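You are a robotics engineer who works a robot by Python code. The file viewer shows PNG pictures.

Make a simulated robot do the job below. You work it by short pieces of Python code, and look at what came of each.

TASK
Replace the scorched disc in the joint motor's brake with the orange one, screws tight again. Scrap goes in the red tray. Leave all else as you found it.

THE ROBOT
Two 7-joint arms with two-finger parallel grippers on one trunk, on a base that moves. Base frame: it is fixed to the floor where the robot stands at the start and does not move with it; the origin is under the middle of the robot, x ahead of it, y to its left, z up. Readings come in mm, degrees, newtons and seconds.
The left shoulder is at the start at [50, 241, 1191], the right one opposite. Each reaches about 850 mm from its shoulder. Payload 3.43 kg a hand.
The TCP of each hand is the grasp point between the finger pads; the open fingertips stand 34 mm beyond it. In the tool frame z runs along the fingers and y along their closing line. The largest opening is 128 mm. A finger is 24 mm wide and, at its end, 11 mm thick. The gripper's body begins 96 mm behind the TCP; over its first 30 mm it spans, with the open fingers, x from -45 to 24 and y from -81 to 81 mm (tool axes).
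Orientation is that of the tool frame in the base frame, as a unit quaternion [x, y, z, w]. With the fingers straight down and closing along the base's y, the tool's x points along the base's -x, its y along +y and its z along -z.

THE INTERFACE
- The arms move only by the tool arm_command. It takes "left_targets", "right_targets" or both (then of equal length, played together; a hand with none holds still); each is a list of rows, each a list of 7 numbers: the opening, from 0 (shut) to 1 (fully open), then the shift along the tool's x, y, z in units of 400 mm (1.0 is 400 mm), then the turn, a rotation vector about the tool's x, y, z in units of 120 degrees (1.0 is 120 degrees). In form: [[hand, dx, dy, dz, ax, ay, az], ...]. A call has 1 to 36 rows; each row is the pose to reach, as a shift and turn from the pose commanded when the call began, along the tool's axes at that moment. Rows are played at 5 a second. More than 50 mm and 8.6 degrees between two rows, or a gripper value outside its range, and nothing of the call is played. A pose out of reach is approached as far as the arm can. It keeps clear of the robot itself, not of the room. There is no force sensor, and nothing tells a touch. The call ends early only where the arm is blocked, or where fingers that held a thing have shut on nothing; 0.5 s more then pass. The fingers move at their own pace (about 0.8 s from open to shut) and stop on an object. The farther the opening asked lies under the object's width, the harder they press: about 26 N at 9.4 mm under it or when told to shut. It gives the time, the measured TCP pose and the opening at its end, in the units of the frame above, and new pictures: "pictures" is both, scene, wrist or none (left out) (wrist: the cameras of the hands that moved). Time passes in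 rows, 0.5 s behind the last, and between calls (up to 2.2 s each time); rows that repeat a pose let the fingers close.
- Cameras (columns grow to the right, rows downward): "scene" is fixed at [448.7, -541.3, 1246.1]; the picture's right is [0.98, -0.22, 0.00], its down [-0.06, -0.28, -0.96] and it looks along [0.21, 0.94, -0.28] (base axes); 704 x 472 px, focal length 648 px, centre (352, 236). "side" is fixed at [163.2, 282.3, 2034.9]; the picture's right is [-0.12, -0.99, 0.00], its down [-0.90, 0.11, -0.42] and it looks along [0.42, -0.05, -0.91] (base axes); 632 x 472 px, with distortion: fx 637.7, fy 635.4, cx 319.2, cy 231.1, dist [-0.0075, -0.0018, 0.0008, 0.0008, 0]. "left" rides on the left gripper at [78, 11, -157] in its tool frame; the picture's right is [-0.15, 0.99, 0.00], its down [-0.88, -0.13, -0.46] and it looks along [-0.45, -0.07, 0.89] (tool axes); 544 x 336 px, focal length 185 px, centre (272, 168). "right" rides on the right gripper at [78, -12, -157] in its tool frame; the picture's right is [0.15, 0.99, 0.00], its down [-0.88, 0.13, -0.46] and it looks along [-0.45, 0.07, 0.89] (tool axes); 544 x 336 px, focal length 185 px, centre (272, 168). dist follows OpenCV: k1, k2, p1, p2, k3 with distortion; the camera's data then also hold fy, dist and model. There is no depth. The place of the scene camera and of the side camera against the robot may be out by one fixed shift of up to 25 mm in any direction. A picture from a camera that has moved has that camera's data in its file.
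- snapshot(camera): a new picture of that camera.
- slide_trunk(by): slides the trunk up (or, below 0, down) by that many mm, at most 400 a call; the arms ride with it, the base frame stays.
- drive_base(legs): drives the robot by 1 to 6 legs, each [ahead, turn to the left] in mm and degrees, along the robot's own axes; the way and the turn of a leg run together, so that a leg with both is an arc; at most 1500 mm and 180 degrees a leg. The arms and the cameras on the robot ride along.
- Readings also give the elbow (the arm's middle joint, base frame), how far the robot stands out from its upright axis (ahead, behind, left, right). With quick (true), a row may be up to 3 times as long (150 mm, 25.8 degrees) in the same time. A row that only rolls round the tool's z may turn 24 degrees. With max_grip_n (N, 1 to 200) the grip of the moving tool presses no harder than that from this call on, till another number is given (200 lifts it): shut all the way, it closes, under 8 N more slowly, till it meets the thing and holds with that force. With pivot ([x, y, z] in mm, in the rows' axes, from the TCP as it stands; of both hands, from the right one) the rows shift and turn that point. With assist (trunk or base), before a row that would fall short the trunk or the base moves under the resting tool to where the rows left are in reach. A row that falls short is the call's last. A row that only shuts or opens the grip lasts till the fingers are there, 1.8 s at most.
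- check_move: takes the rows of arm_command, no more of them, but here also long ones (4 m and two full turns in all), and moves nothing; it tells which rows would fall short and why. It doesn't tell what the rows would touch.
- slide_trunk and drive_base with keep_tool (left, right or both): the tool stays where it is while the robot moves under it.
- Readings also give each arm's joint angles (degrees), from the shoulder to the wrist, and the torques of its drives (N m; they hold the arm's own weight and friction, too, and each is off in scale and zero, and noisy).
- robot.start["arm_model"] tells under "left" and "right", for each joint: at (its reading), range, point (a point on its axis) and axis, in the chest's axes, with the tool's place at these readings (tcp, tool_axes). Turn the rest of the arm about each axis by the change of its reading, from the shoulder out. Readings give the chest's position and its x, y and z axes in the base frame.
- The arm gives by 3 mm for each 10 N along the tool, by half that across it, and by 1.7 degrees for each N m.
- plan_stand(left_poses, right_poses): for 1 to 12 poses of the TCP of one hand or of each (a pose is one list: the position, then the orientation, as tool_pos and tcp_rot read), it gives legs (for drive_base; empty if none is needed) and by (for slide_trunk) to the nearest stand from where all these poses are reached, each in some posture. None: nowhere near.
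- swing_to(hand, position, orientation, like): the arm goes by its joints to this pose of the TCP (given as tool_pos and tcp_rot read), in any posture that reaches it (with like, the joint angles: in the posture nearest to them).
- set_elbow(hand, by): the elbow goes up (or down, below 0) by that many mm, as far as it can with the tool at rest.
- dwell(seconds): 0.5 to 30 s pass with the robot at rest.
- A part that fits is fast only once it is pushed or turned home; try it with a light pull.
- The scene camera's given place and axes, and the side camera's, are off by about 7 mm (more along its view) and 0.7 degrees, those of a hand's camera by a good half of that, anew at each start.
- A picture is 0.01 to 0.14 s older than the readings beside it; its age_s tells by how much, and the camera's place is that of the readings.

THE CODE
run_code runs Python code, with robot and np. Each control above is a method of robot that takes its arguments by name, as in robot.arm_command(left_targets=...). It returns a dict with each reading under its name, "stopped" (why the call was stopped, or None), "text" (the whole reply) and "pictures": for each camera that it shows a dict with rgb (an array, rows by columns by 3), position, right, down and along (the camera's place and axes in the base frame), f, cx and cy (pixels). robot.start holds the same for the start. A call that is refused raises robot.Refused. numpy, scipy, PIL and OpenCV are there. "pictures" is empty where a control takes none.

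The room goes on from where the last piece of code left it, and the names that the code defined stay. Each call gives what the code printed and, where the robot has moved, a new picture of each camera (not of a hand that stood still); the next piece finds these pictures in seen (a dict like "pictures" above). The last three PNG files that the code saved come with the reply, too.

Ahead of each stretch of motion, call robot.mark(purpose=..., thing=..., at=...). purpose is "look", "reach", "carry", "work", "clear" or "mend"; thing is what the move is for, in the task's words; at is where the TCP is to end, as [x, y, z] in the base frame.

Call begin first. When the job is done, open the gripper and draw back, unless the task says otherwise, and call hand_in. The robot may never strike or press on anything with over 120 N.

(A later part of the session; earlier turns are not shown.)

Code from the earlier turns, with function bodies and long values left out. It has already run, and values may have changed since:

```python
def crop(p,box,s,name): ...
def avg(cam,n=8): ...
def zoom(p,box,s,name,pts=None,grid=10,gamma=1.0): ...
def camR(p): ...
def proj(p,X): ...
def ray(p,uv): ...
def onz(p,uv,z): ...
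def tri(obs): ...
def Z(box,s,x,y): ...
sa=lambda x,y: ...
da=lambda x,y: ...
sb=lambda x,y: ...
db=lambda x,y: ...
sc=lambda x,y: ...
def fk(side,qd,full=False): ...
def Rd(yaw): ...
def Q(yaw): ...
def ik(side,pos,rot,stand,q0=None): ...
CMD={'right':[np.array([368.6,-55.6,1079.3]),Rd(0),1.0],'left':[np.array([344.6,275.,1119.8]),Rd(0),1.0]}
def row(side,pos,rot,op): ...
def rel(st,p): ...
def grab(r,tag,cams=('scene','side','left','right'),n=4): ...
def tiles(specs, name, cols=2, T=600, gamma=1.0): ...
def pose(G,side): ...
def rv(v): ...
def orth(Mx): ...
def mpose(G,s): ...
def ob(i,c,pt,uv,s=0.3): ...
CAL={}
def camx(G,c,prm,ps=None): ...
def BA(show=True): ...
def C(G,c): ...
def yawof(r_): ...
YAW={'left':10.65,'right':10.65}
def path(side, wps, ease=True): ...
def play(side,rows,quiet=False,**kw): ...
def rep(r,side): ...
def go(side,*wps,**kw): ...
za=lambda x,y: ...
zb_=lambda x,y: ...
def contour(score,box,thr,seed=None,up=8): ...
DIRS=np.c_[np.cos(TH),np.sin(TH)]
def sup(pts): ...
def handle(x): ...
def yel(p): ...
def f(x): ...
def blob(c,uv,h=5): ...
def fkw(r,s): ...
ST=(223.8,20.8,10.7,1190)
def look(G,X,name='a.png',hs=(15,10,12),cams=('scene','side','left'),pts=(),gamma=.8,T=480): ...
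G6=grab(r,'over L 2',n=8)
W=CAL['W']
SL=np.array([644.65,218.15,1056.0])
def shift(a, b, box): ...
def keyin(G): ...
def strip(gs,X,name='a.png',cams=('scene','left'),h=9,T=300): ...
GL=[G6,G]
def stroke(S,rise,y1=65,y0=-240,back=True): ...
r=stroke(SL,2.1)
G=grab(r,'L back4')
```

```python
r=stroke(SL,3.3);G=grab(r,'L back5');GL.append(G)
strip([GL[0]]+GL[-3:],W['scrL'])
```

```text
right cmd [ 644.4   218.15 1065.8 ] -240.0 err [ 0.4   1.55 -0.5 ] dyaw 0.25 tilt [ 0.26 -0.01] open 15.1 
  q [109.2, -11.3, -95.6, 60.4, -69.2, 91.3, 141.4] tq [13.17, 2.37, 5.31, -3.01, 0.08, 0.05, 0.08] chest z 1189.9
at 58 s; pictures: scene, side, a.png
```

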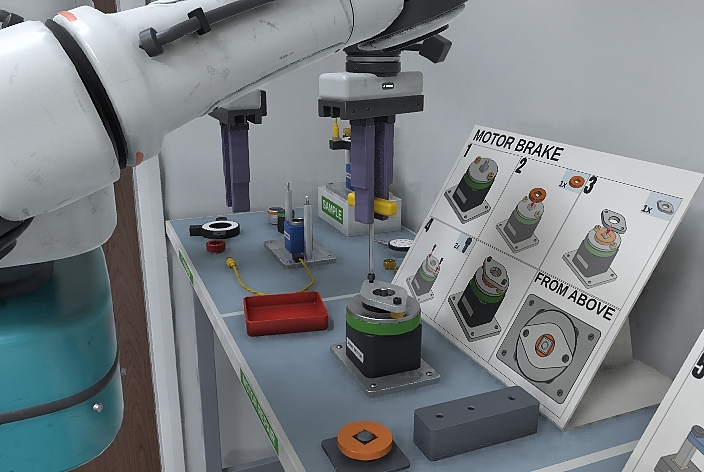

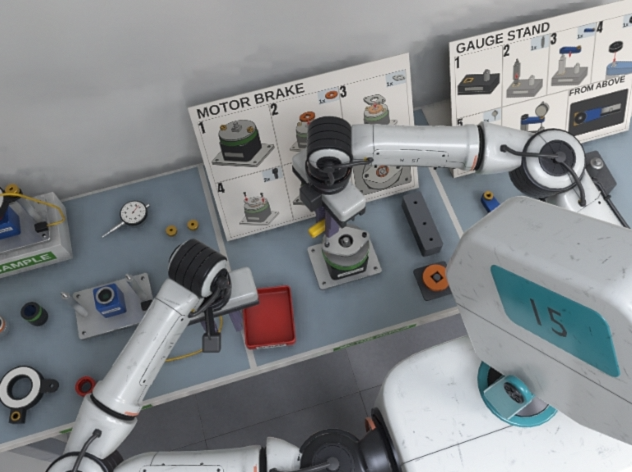

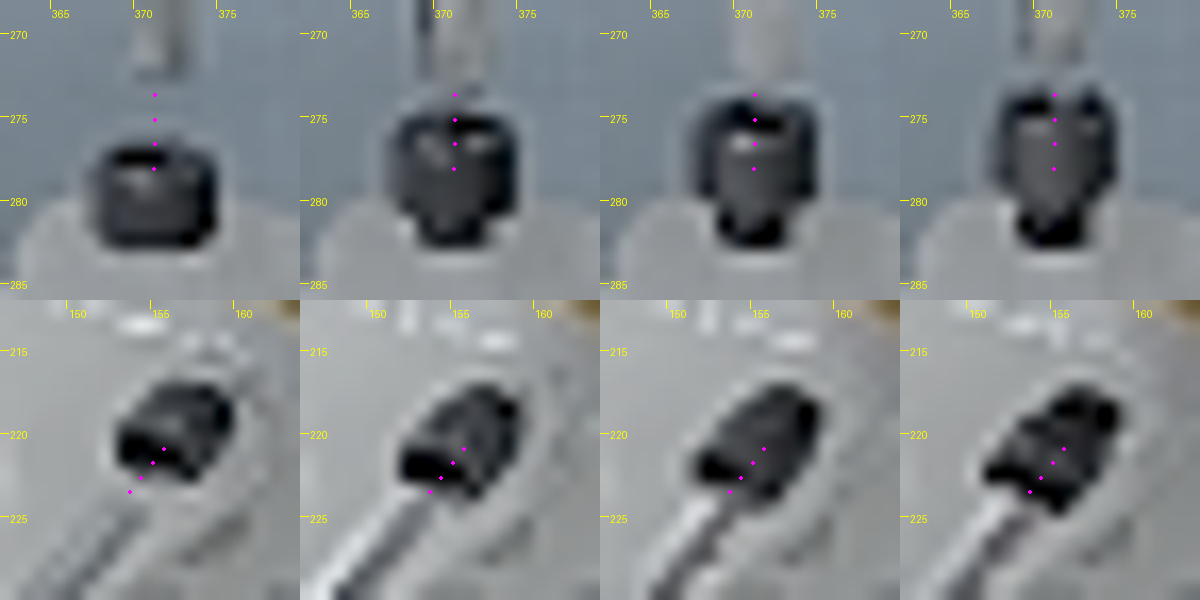

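```python
r=stroke(SL,4.1);G=grab(r,'L back6');GL.append(G)
strip([GL[0]]+GL[-3:],W['scrL'])
```

```text
right cmd [ 644.4   218.15 1066.6 ] -240.0 err [ 0.3  -0.15 -0.2 ] dyaw 0.51 tilt [ 0.04 -0.16] open 15.1 
  q [109.5, -11.1, -95.9, 60.5, -68.7, 91.3, 141.2] tq [12.77, 2.77, 5.01, -2.42, 0.08, 0.01, 0.11] chest z 1189.9
at 65 s; pictures: scene, side, a.png
```

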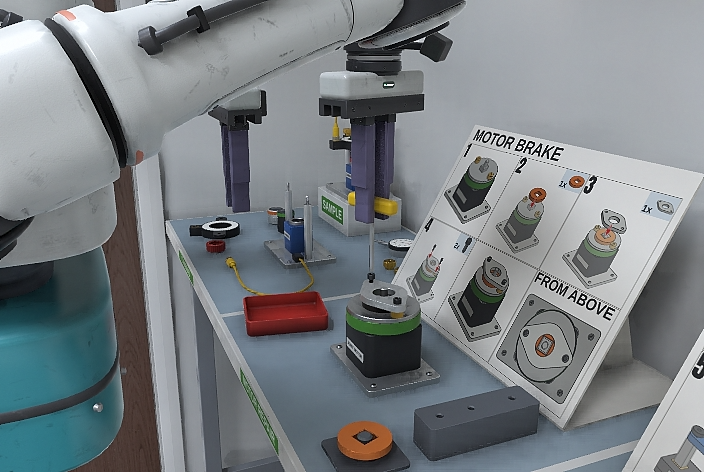

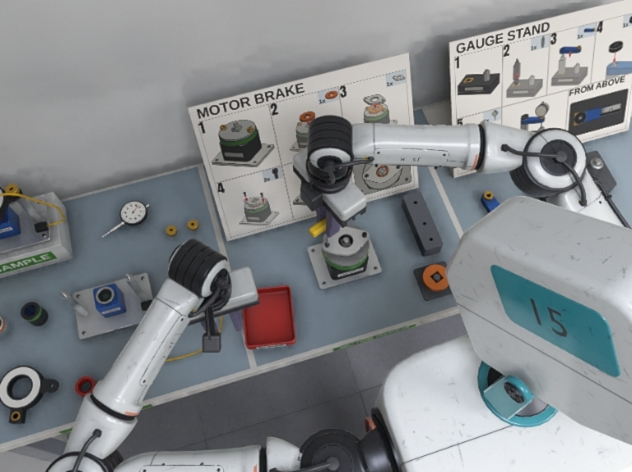

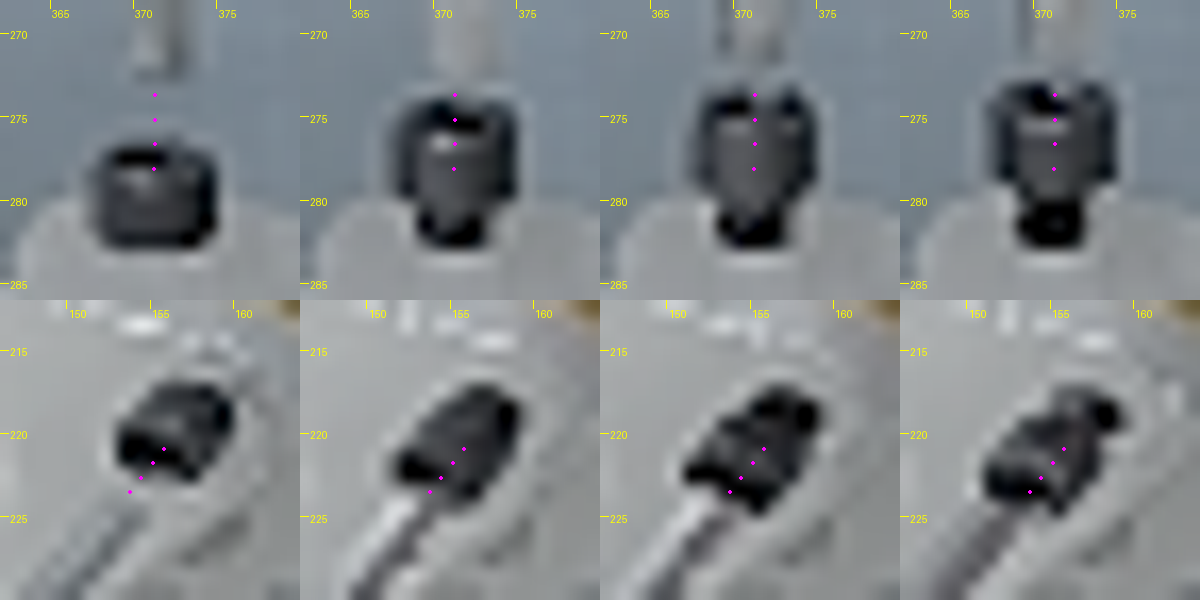

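```python
def headpts(c,rad=4.6,h=5.2):
    a=np.radians(np.arange(0,360,12));ring=np.c_[np.cos(a),np.sin(a),0*a]
    return np.r_[c+ring*(rad-.5),c+ring*rad-[0,0,.5],c+ring*rad-[0,0,h]]
def heights(gs,X):
    out=[]
    for g in gs:
        o=[]
        for cn,thr in(('scene',92),('left',105)):
            c=C(g,cn);u=proj(c,X);box=tuple(int(v) for v in(u[0]-9,u[1]-11,u[0]+9,u[1]+9))
            ct=contour(-c['rgb'].astype(float).mean(2),box,-thr,proj(c,X-[0,0,1]))
            d=proj(c,X+[0,0,1])-u;m=DIRS@d/np.linalg.norm(d)>.6
            o.append(np.sum((sup(ct)-sup(proj(c,headpts(X))))[m]*(DIRS@d)[m])/np.sum((DIRS@d)[m]**2))
        out.append(o)
    out=np.array(out);return (out-out[0]).T
print(heights(GL,W['scrL']))
```

```text
[[ 0.    7.91  1.95  3.54  3.46  4.51  5.12]
 [ 0.    1.39  1.32 16.06 15.3  15.57 16.83]]
at 65 s; pictures: none, as the robot has not moved
```

```python
r=stroke(SL,4.8);G=grab(r,'L back7');GL.append(G)
strip([GL[0]]+GL[-3:],W['scrL']);print(heights(GL,W['scrL']))
```

```text
right cmd [ 644.4   218.15 1067.3 ] -240.0 err [ 0.4  -1.15  0.4 ] dyaw 0.25 tilt [-0.2   0.11] open 15.1 
  q [109.6, -11.0, -95.9, 60.4, -68.4, 91.2, 141.2] tq [12.81, 2.33, 5.63, -2.77, 0.1, 0.02, 0.09] chest z 1189.9
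[[ 0.    7.91  1.95  3.54  3.46  4.51  5.12  5.07]
 [ 0.    1.39  1.32 16.06 15.3  15.57 16.83 16.93]]
at 72 s; pictures: scene, side, a.png
```

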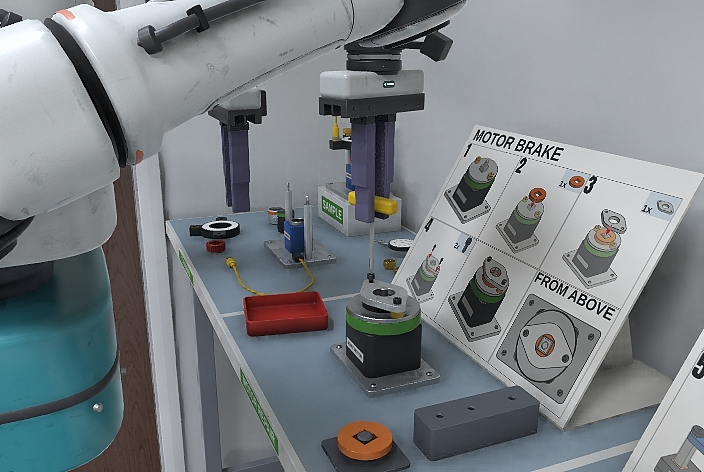

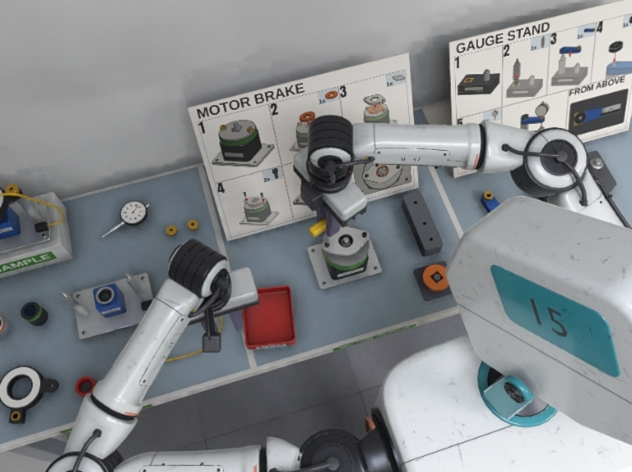

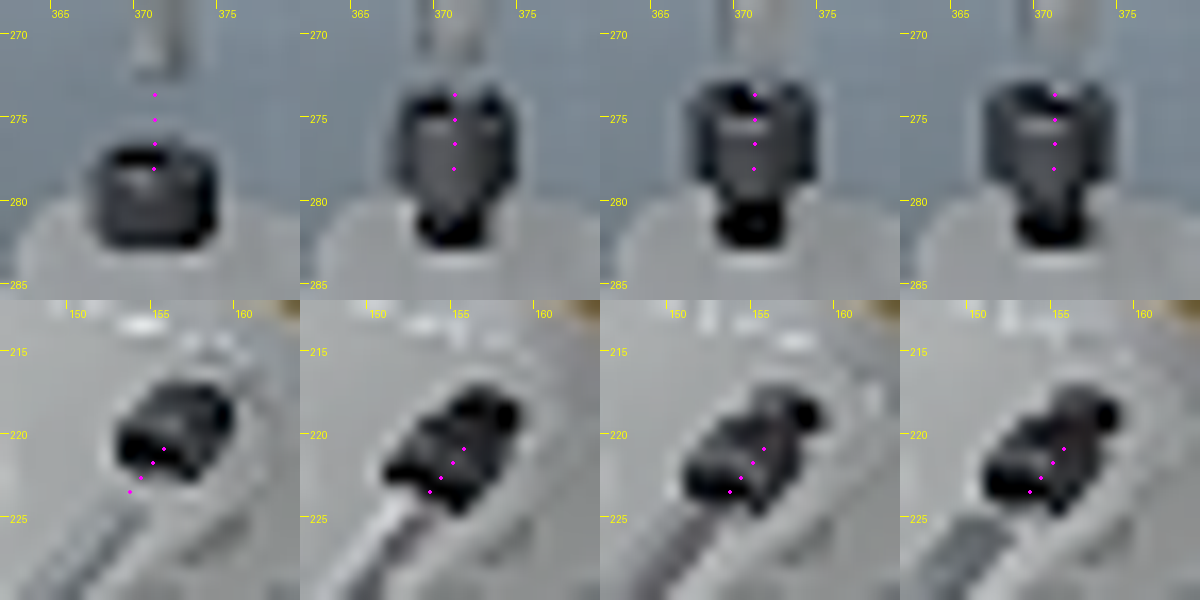

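```python
SR=np.array([657.3,145.3,1056.3])
robot.mark(purpose='carry',thing='hex key to the right screw',at=(SR+[0,0,5]).tolist())
r=go('right',(SR+[-.7,4,12],-254,None,18),(SR+[0,0,5],-255,None,4))
G=grab(r,'over R');GR=[G]
print(mpose(G,'right')[0]-CMD['right'][0])
tA=look(G,W['scrR']+[0,0,6],pts=[W['scrR']+[0,0,z] for z in(0,6,15)],hs=(12,12,12))
tB=look(G6,W['scrR']+[0,0,6],name='b.png',pts=[W['scrR']+[0,0,z] for z in(0,6,15)],hs=(12,12,12))
```

```text
right cmd [ 657.3  145.3 1061.3] -255.0 err [-1.   1.  -0.8] dyaw 0.37 tilt [-0.09  0.07] open 15.1 
  q [110.9, 3.2, -98.1, 77.7, -68.0, 88.1, 157.9] tq [13.53, 1.97, 5.56, -2.59, 0.0, -0.11, 0.17] chest z 1189.9
[-1.2   0.99 -0.82]
at 74 s; pictures: scene, right, side, a.png, b.png
```

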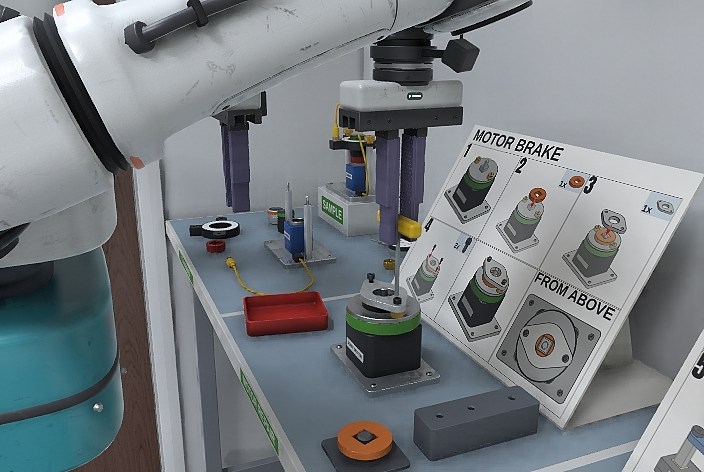

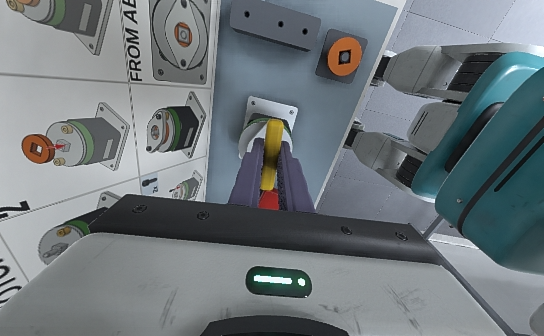

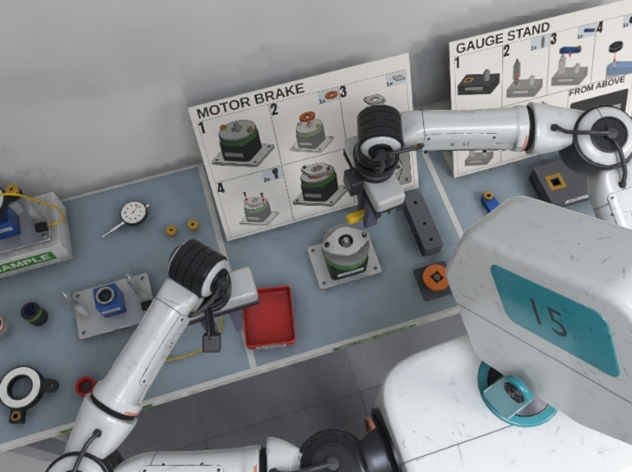

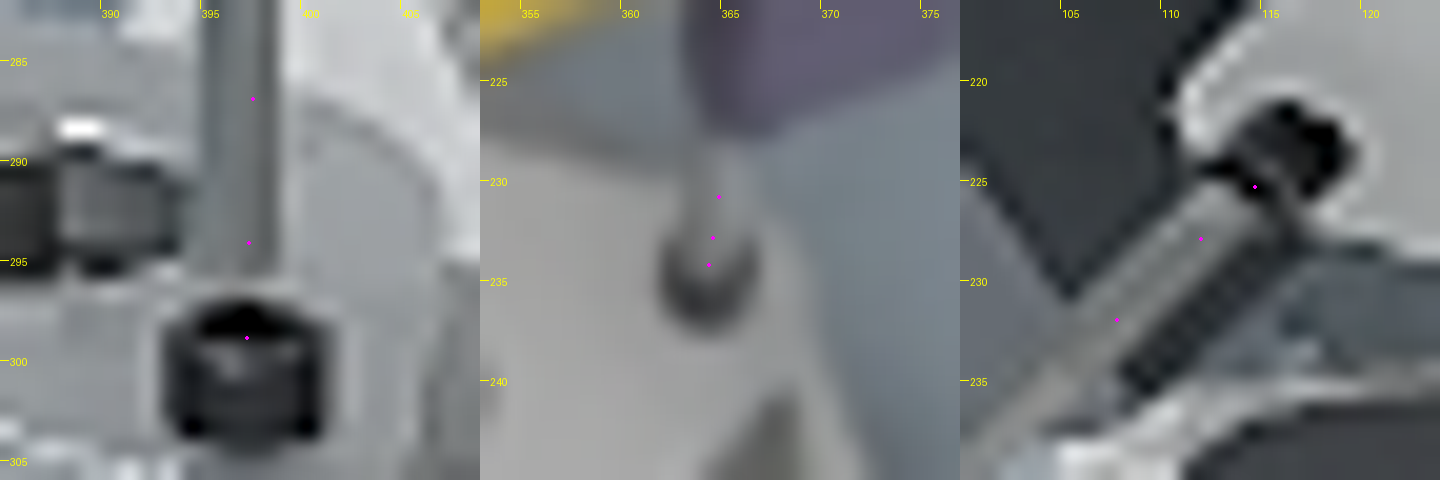

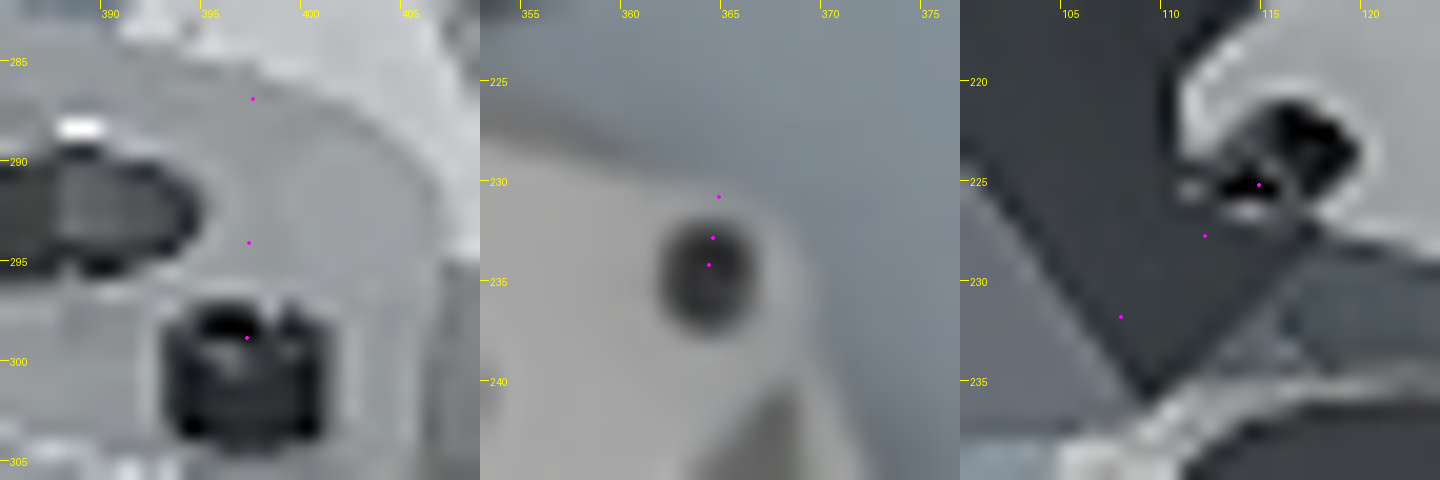

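```python
SR+=[0.35,-0.1,0]
robot.mark(purpose='work',thing='unscrew the right screw',at=(SR-[0,0,3.5]).tolist())
d=SR-[0,0,4.2]
r=go('right',(SR+[0,0,1],None,None,2),(d,None,None,1.4),(d,-215,None,5,6),(d+[0,0,.8],-207,None,2),(d+[0,0,.8],65,None,5,23.5),(SR+[0,0,6.5],62,None,3.3),(SR+[0,0,6.5],-240,None,5,23.5)) if False else go('right',(SR+[0,0,1],None,None,2),(d,None,None,1.4),(d,-215,None,5,6),(d+[0,0,.8],-207,None,2),(d+[0,0,.8],65,None,5,23.5))
r=go('right',(SR+[0,0,6.5],62,None,3.3),(SR+[0,0,6.5],-240,None,5,23.5))
G=grab(r,'R back1');GR.append(G);strip(GR,W['scrR'])
```

```text
right cmd [ 657.65  145.2  1052.9 ] 65.0 err [0.05 0.2  2.3 ] dyaw 0.51 tilt [0.04 0.57] open 15.1 
  q [97.2, 3.8, -80.8, 78.6, -84.8, 100.3, -158.8] tq [11.97, 0.66, 4.66, -0.54, 0.19, 0.46, 0.08] chest z 1189.9
right cmd [ 657.65  145.2  1062.8 ] -240.0 err [ 0.45 -0.    0.3 ] dyaw 0.25 tilt [0.11 0.2 ] open 15.1 
  q [110.9, 3.3, -97.8, 77.6, -68.3, 88.3, 143.0] tq [12.79, 1.68, 5.99, -3.01, 0.0, -0.03, 0.18] chest z 1190.3
at 84 s; pictures: scene, right, side, a.png
```

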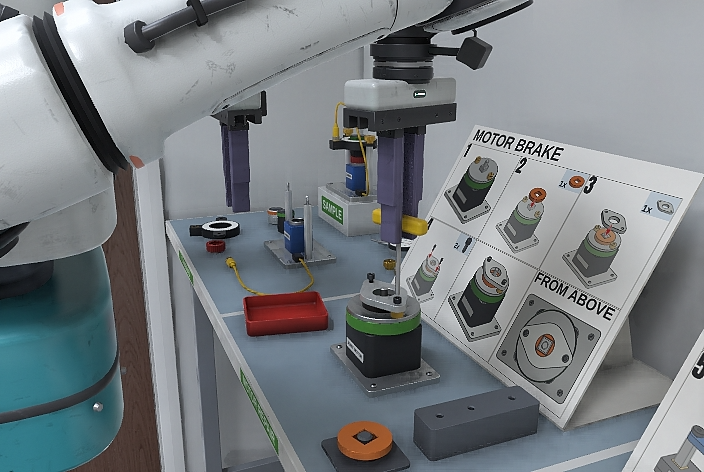

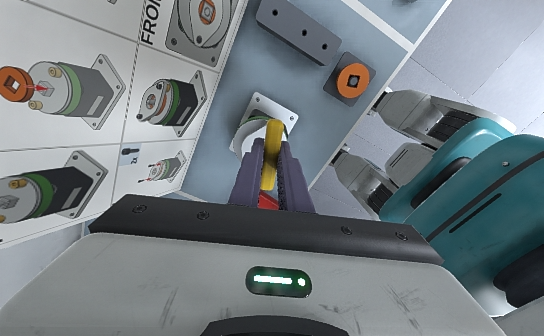

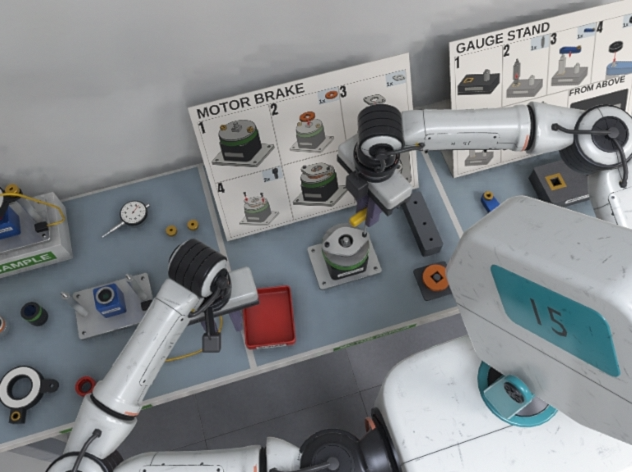

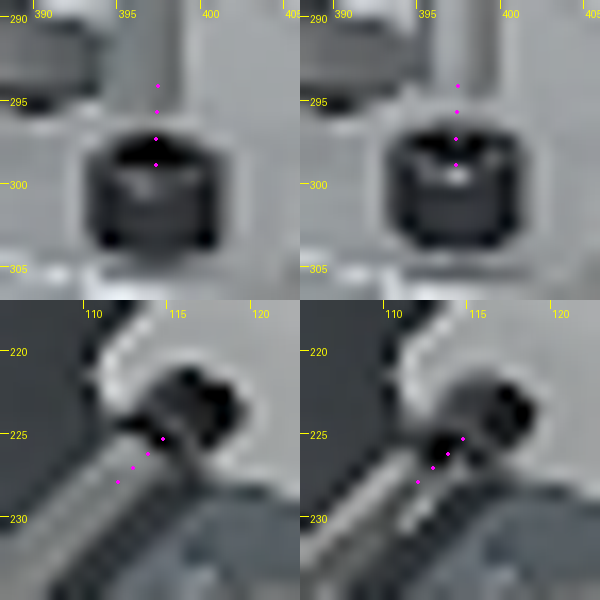

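```python
SR+=[-0.2,0,0]
for rise in(0.7,1.5):
    r=stroke(SR,rise);G=grab(r,'R back');GR.append(G)
    if r['stopped']:break
strip(GR,W['scrR']);print(heights(GR,W['scrR'])[0])
```

```text
right cmd [ 657.45  145.2  1063.5 ] -240.0 err [ 0.65 -0.4   0.9 ] dyaw 0.16 tilt [ 0.2  -0.11] open 15.1 
  q [111.9, 3.1, -99.0, 77.4, -67.1, 87.8, 142.6] tq [13.08, 1.52, 5.62, -2.66, 0.09, -0.12, 0.08] chest z 1189.9
right cmd [ 657.45  145.2  1064.3 ] -240.0 err [1.15 0.5  0.8 ] dyaw 0.25 tilt [ 0. -0.] open 15.1 
  q [113.1, 2.9, -100.5, 77.2, -65.4, 86.7, 142.0] tq [12.57, 1.14, 5.83, -3.16, 0.04, -0.05, 0.06] chest z 1190.2
[0.   0.82 1.62 2.44]
at 98 s; pictures: scene, side, a.png
```

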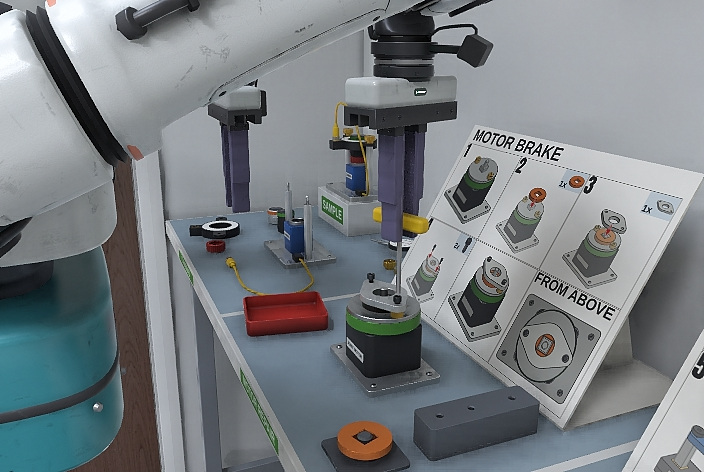

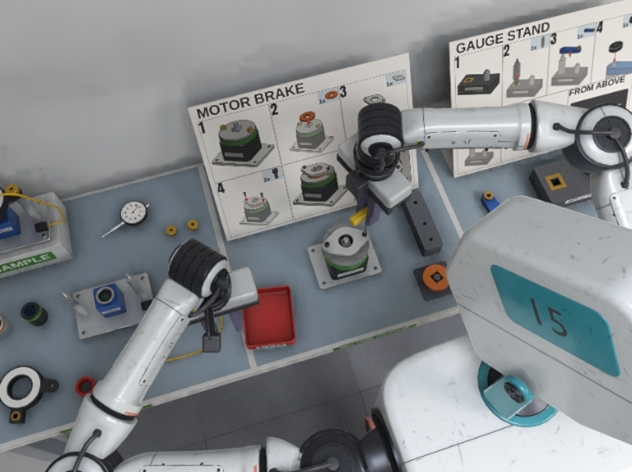

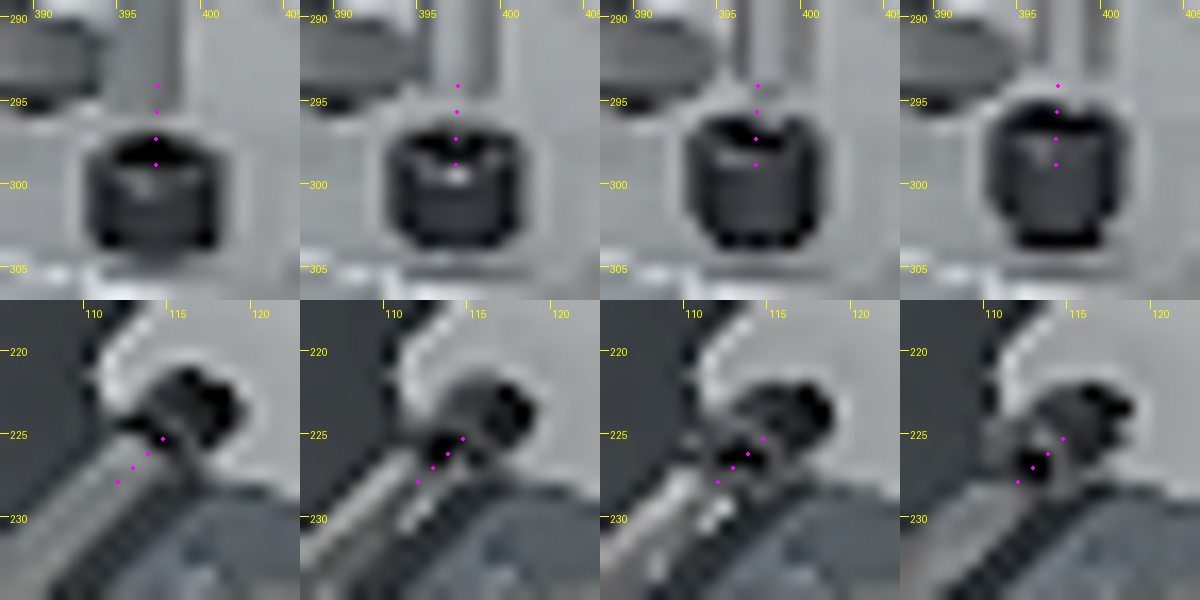

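```python
SR+=[-0.4,0,-.3]
for rise in(2.4,3.2,4.0):
    r=stroke(SR,rise);G=grab(r,'R back');GR.append(G)
    h=heights(GR,W['scrR'])[0]
    if r['stopped'] or h[-1]-h[-2]<.3:break
strip(GR[-4:],W['scrR']);print(h)
```

```text
right cmd [ 657.05  145.2  1064.9 ] -240.0 err [ 0.85 -1.9  -2.2 ] dyaw 0.25 tilt [-0.06 -0.1 ] open 15.1 
  q [113.3, 3.0, -100.7, 77.5, -65.3, 86.6, 142.1] tq [12.9, 2.13, 5.85, -2.78, 0.01, -0.11, 0.07] chest z 1190.2
right cmd [ 657.05  145.2  1065.7 ] -240.0 err [ 0.65 -0.4  -1.1 ] dyaw 0.16 tilt [0.16 0.04] open 15.1 
  q [114.2, 3.0, -101.6, 77.7, -64.3, 85.7, 142.0] tq [13.26, 1.51, 5.5, -2.93, -0.05, 0.03, 0.11] chest z 1189.9
[ 0.    0.82  1.62  2.44 10.75  9.73]
at 112 s; pictures: scene, side, a.png
```

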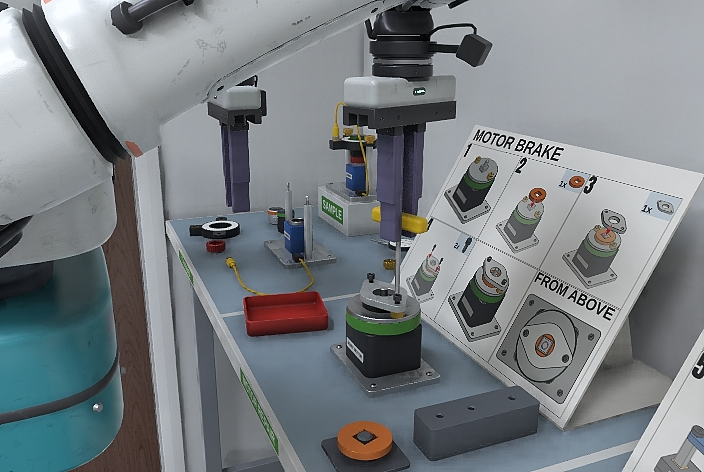

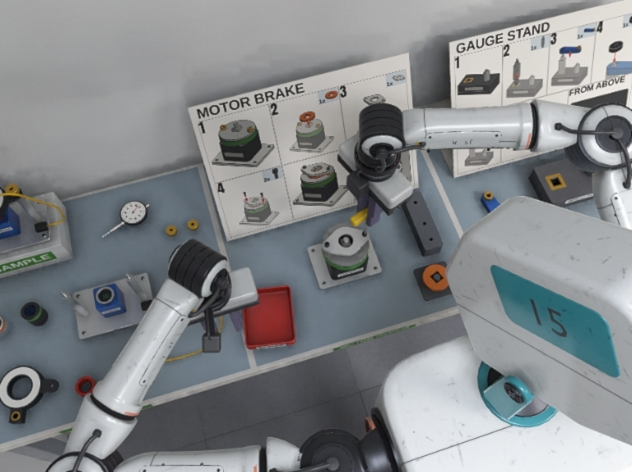

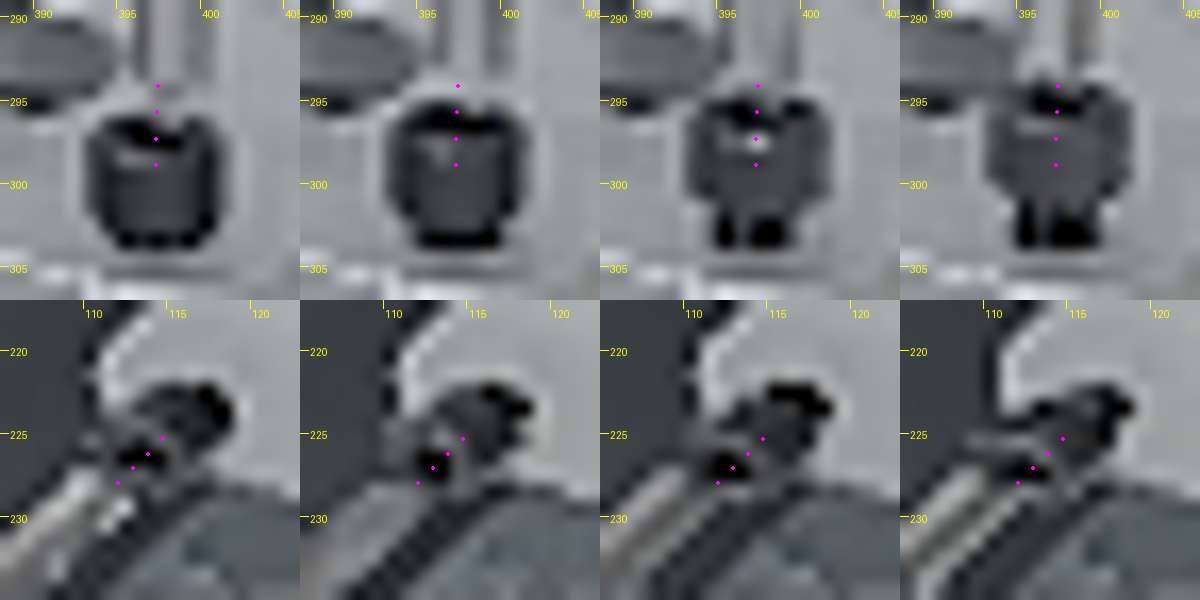

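```python
r=stroke(SR,4.0);G=grab(r,'R back');GR.append(G)
r=stroke(SR,4.8,back=False)
RP=np.array([690,-215,1090.])
robot.mark(purpose='clear',thing='hex key, held aside',at=RP.tolist())
r=go('right',(SR+[0,0,11],62,None,3.3),(SR+[2,-10,32],62,None,14),(RP+[-2,20,0],62,None,45),(RP,62,None,14))
G=grab(r,'R parked');GR.append(G);GP=G
strip(GR[-3:],W['scrR'])
tB=look(G,W['plate'],name='b.png',hs=(30,24,30))
```

```text
right cmd [ 657.05  145.2  1066.5 ] -240.0 err [ 0.55 -0.1  -0.8 ] dyaw 0.25 tilt [ 0.1  -0.06] open 15.1 
  q [115.2, 2.6, -102.9, 77.2, -62.9, 85.0, 141.0] tq [12.72, 1.56, 5.56, -3.24, 0.02, -0.04, 0.18] chest z 1189.5
right cmd [ 657.05  145.2  1057.8 ] 65.0 err [1.15 0.5  1.1 ] dyaw 0.09 tilt [-0.06  0.1 ] open 15.1 
  q [98.7, 3.5, -82.1, 77.9, -83.2, 99.8, -158.8] tq [12.32, 0.42, 5.05, -0.48, 0.06, 0.02, 0.08] chest z 1190.5
right cmd [ 690. -215. 1090.] 62.0 err [-8.  72.7  1. ] dyaw -0.31 tilt [0. 0.] open 15.1 
  q [88.7, 49.9, -62.8, 107.1, -82.6, 115.3, -172.3] tq [10.87, -0.64, 5.29, -0.85, 0.01, 0.08, 0.18] chest z 1193.0
at 126 s; pictures: scene, right, side, a.png, b.png
```

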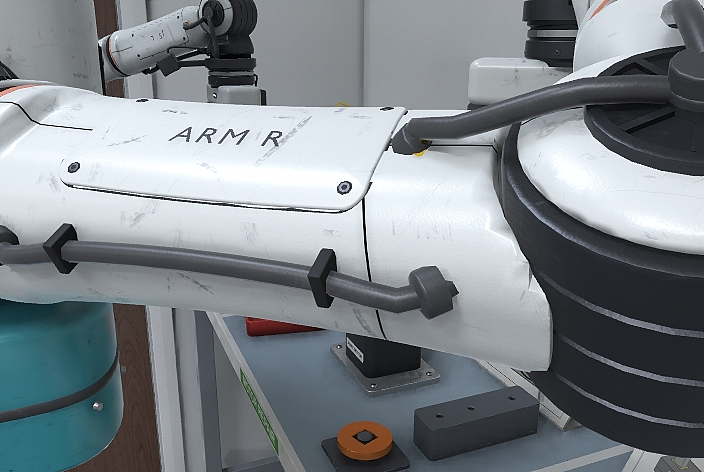

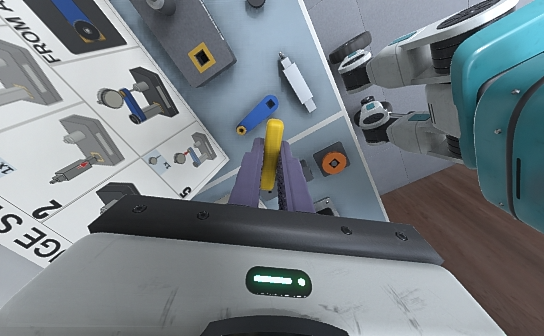

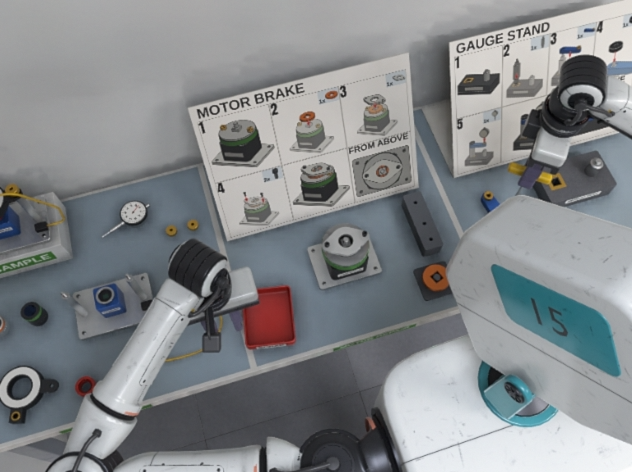

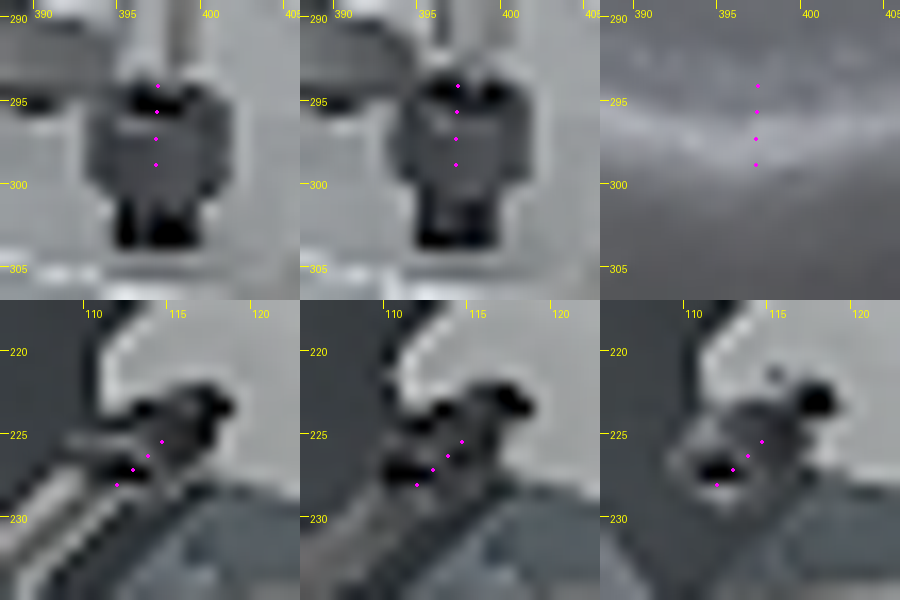

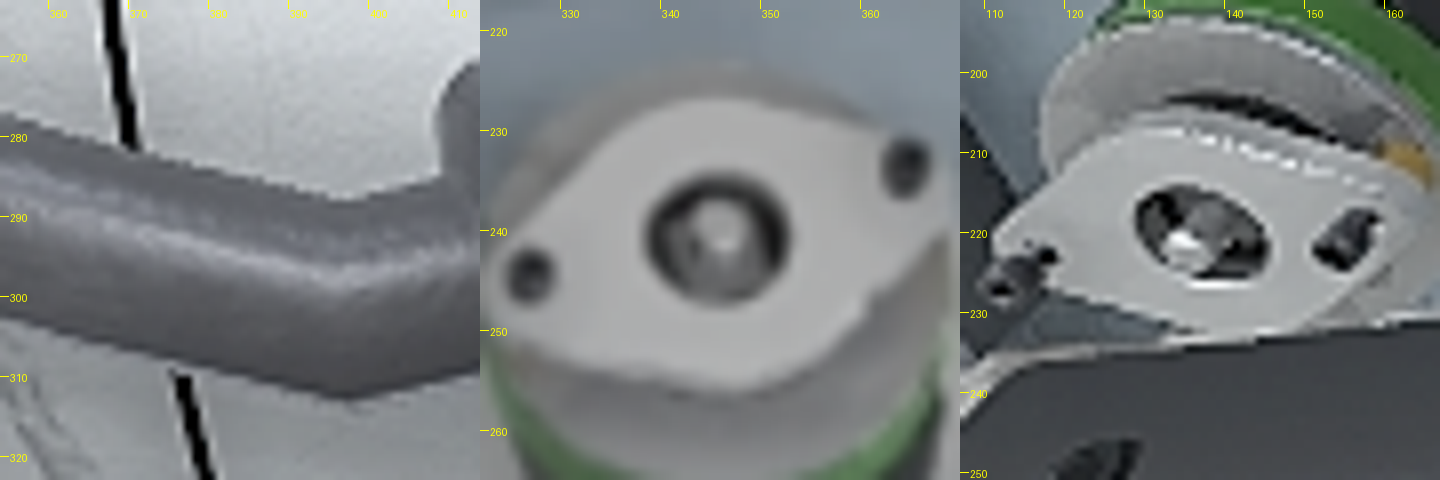

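```python
print(r['text']);print(mpose(G,'right'))
for p in([740,-170,1200],[720,-170,1190]): print(ik('right',p,Rd(35),ST,r['right_joint angles']))
```

```text
clock: 126.3
left_tool_pos: [489.6, 410.2, 1040.4]
left_tcp_rot: [-0.092, 0.996, -0.001, 0.0]
left_opening: 28.2
left_joint angles: [85.2, 77.9, -66.8, 126.4, -79.5, 105.4, -130.2]
left_joint torques: [7.37, 0.93, 5.13, -0.48, -0.09, -0.07, -0.04]
left_elbow: [255.3, 577.7, 1195.0]
right_tool_pos: [682.0, -142.3, 1091.0]
right_tcp_rot: [-0.513, 0.859, 0.0, 0.0]
right_opening: 15.1
right_joint angles: [88.7, 49.9, -62.8, 107.1, -82.6, 115.3, -172.3]
right_joint torques: [10.87, -0.64, 5.29, -0.85, 0.01, 0.08, 0.18]
right_elbow: [569.4, -391.2, 1194.7]
right hand out of reach, approached as far as the arm can: row 12 (row 12: joint 6, 7 at its end (1 is at the shoulder); short by 12.0 mm and 0.0 degrees)
right joints allow a turn about the tool's z of: [340.0, 0.0]
trunk travel left (down, up): [-362.0, 39.0]
robot x, y, heading: [226.8, 22.3, 10.6]
stands out: [486.0, 280.0, 606.0, 538.0]
chest position: [223.9, 21.1, 1193.0]
chest axes: [[0.9825, 0.1861, 0.0001], [-0.1861, 0.9825, -0.0003], [-0.0001, 0.0003, 1.0]]
(array([ 683.2 , -141.7 , 1090.85]), array([[-0.47, -0.88,  0.  ],
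       [-0.88,  0.47, -0.  ],
       [-0.  , -0.  , -1.  ]]))
(array([ 123.09,   44.58,  -94.42,   80.94,  -68.88,  112.  , -164.72]), np.float64(0.00031055573578870867), array([ 549.69, -369.99, 1316.88]))
(array([ 121.68,   47.69,  -91.86,   87.66,  -68.58,  112.  , -160.48]), np.float64(0.00026900595865250683), array([ 545.04, -383.5 , 1306.8 ]))
at 126 s; pictures: none, as the robot has not moved
```

```python
def play(side,rows,quiet=False,**kw):
    for k in range(0,len(rows),36):
        ch=rows[k:k+36];p0,r0,_=CMD[side];rr=[]
        for p,y,o in ch:
            rr.append([float(o)]+[float(v) for v in r0.T@(p-p0)/400]+[0.,0.,float(-(y-YAW[side])/120)])
        t=robot.check_move(**{side+'_targets':rr})['text']
        if 'every row' not in t: raise RuntimeError(t)
        r=robot.arm_command(**{side+'_targets':rr},**kw)
        CMD[side]=[np.array(ch[-1][0]),Rd(ch[-1][1]),ch[-1][2]];YAW[side]=ch[-1][1]
        if r['stopped'] or 'out of reach' in r['text']: print('STOPPED',r['text']);r['stopped']=r['stopped'] or 'short';break
    if not quiet: rep(r,side)
    return r
CMD['right'][0]=np.array([683.3,-141.7,1090.])
RP=np.array([740,-170,1200.])
robot.mark(purpose='clear',thing='hex key, held aside',at=RP.tolist())
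r=go('right',([689,-143,1100],45,None,20),(RP,25,None,28))
G=grab(r,'R parked2');GP=G;print(mpose(G,'right')[0])
```

```text
right cmd [ 740. -170. 1200.] 25.0 err [-0.8  2.  -0.4] dyaw -0.18 tilt [0. 0.] open 15.1 
  q [123.9, 44.7, -95.8, 81.4, -68.2, 111.1, -154.5] tq [11.66, -4.13, 5.56, -2.7, -0.03, -0.06, 0.04] chest z 1191.3
[ 739.49 -168.07 1199.31]
at 128 s; pictures: scene, right, side
```

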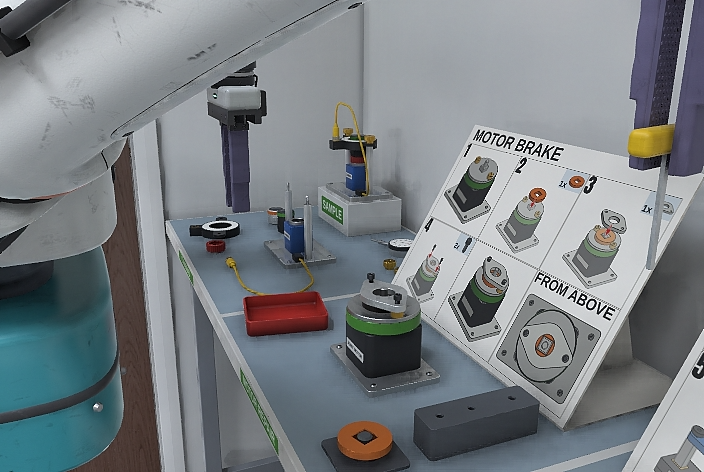

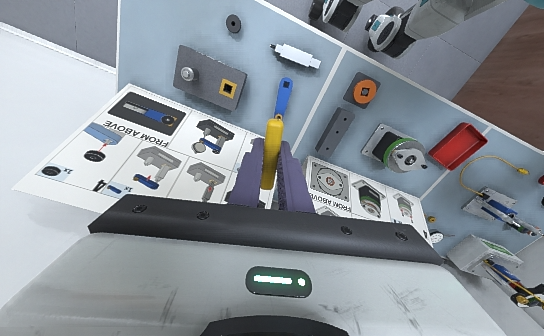

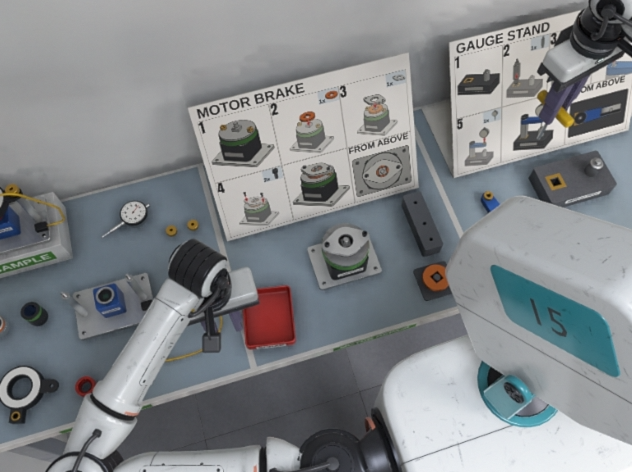

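```python
t=np.r_[W['scrL'][:2],999.]
robot.mark(purpose='reach',thing='left screw',at=[644.7,218.5,986.5])
r=go('left',(t+[-10,12,16],None,24,40),(t+[0,0,6],None,None,12),(t,None,None,4))
G=grab(r,'left over L');print(mpose(G,'left')[0]-CMD['left'][0])
def fing(G,s,ps=None):
    p,r_=ps or mpose(G,s);w,zt,dy=CAL['fin'];o=G['r'][s+'_opening']/2+dy
    return [p+r_@np.array([a*w,b*o,zt]) for a in(1,-1) for b in(1,-1)]
tA=look(G,W['scrL']+[0,0,8],cams=('scene','left'),hs=(25,25),T=700,pts=fing(G,'left')+[W['scrL']+[0,0,4.9]])
```

```text
left cmd [644.69 218.48 999.  ] 10.7 err [ 0.21 -0.58 -0.3 ] dyaw 0.13 tilt [ 0.01 -0.11] open 24.5 
  q [86.8, 30.9, -78.3, 100.3, -90.8, 100.4, -110.9] tq [14.51, -0.38, 6.43, 0.53, -0.07, -0.02, 0.02] chest z 1191.2
[ 0.38 -0.32 -0.66]
at 131 s; pictures: scene, left, side, a.png
```

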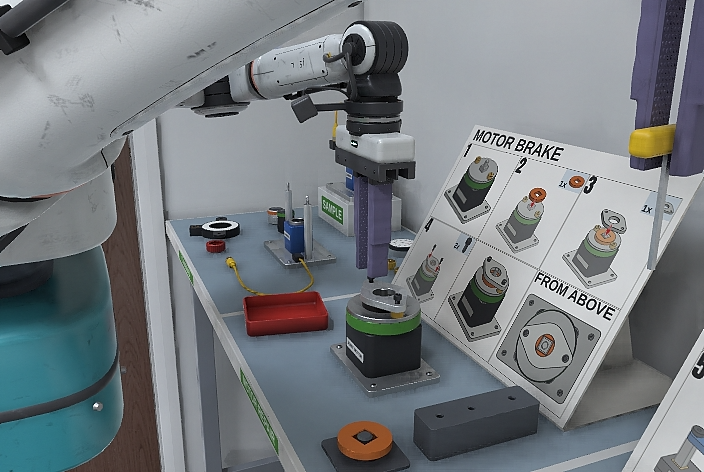

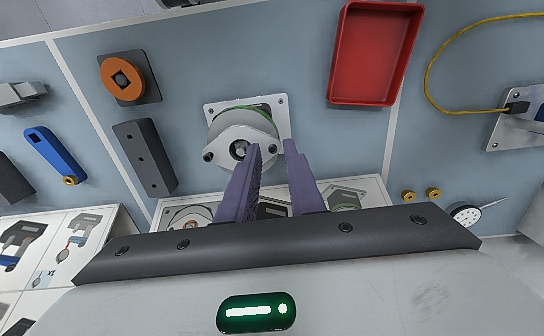

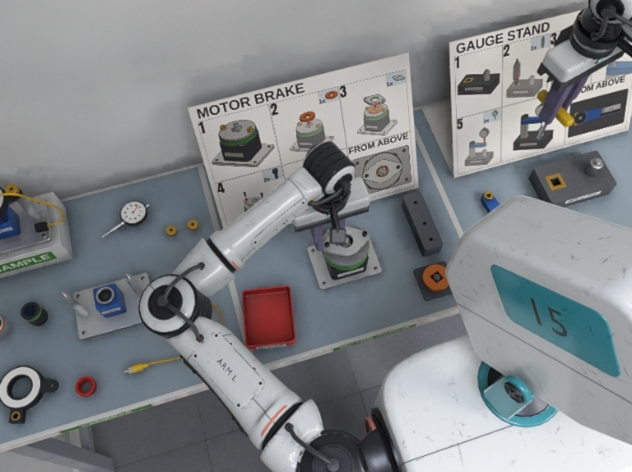

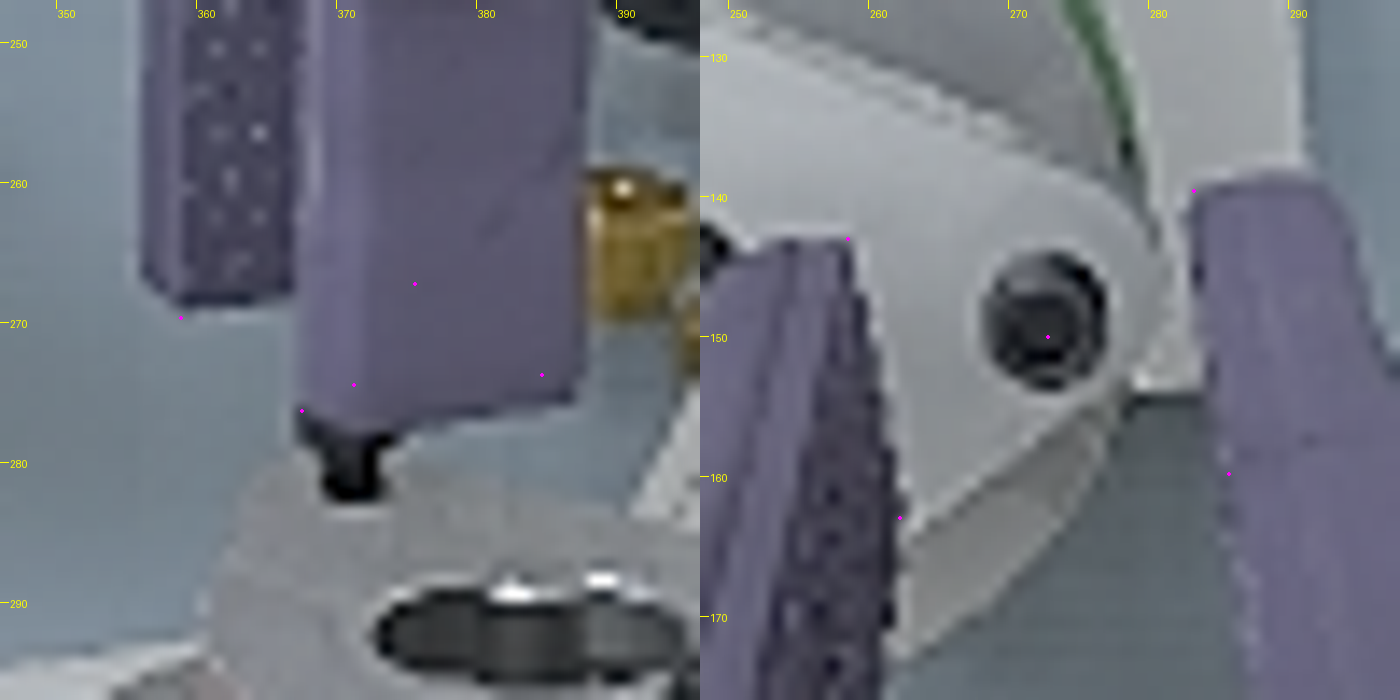

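```python
GA=G
PL=np.array([644.5,218.6,986.5])
r=go('left',(PL,None,None,4.5),(PL,None,0,4),max_grip_n=15)
G=grab(r,'L gripped');Gg=G
robot.mark(purpose='carry',thing='left screw',at=(PL+[0,0,30]).tolist())
r=go('left',(PL+[0,0,4],None,None,2),(PL+[0,0,30],None,None,6))
G=grab(r,'L lifted');p,r_=mpose(G,'left');print(p-CMD['left'][0])
tA=look(G,p+r_@[0,0,40],cams=('scene','left'),hs=(25,25),T=700,pts=[p+r_@[0,0,z] for z in(26,40,45,50)])
```

```text
left cmd [644.5 218.6 986.5] 10.7 err [ 0.   0.3 -0.6] dyaw 0.02 tilt [ 0.01 -0.11] open 9.2 
  q [85.6, 31.3, -78.9, 100.6, -92.0, 99.2, -111.2] tq [14.74, -0.27, 6.52, 0.38, -0.01, -0.01, -0.02] chest z 1191.2
left cmd [ 644.5  218.6 1016.5] 10.7 err [ 1.2 -1.5  1. ] dyaw 0.02 tilt [0. 0.] open 9.2 
  q [90.0, 30.8, -79.0, 99.5, -88.1, 100.8, -111.0] tq [14.48, 0.39, 6.4, -0.17, -0.04, -0.04, -0.06] chest z 1192.1
[ 1.4  -0.92  1.43]
at 135 s; pictures: scene, left, side, a.png
```

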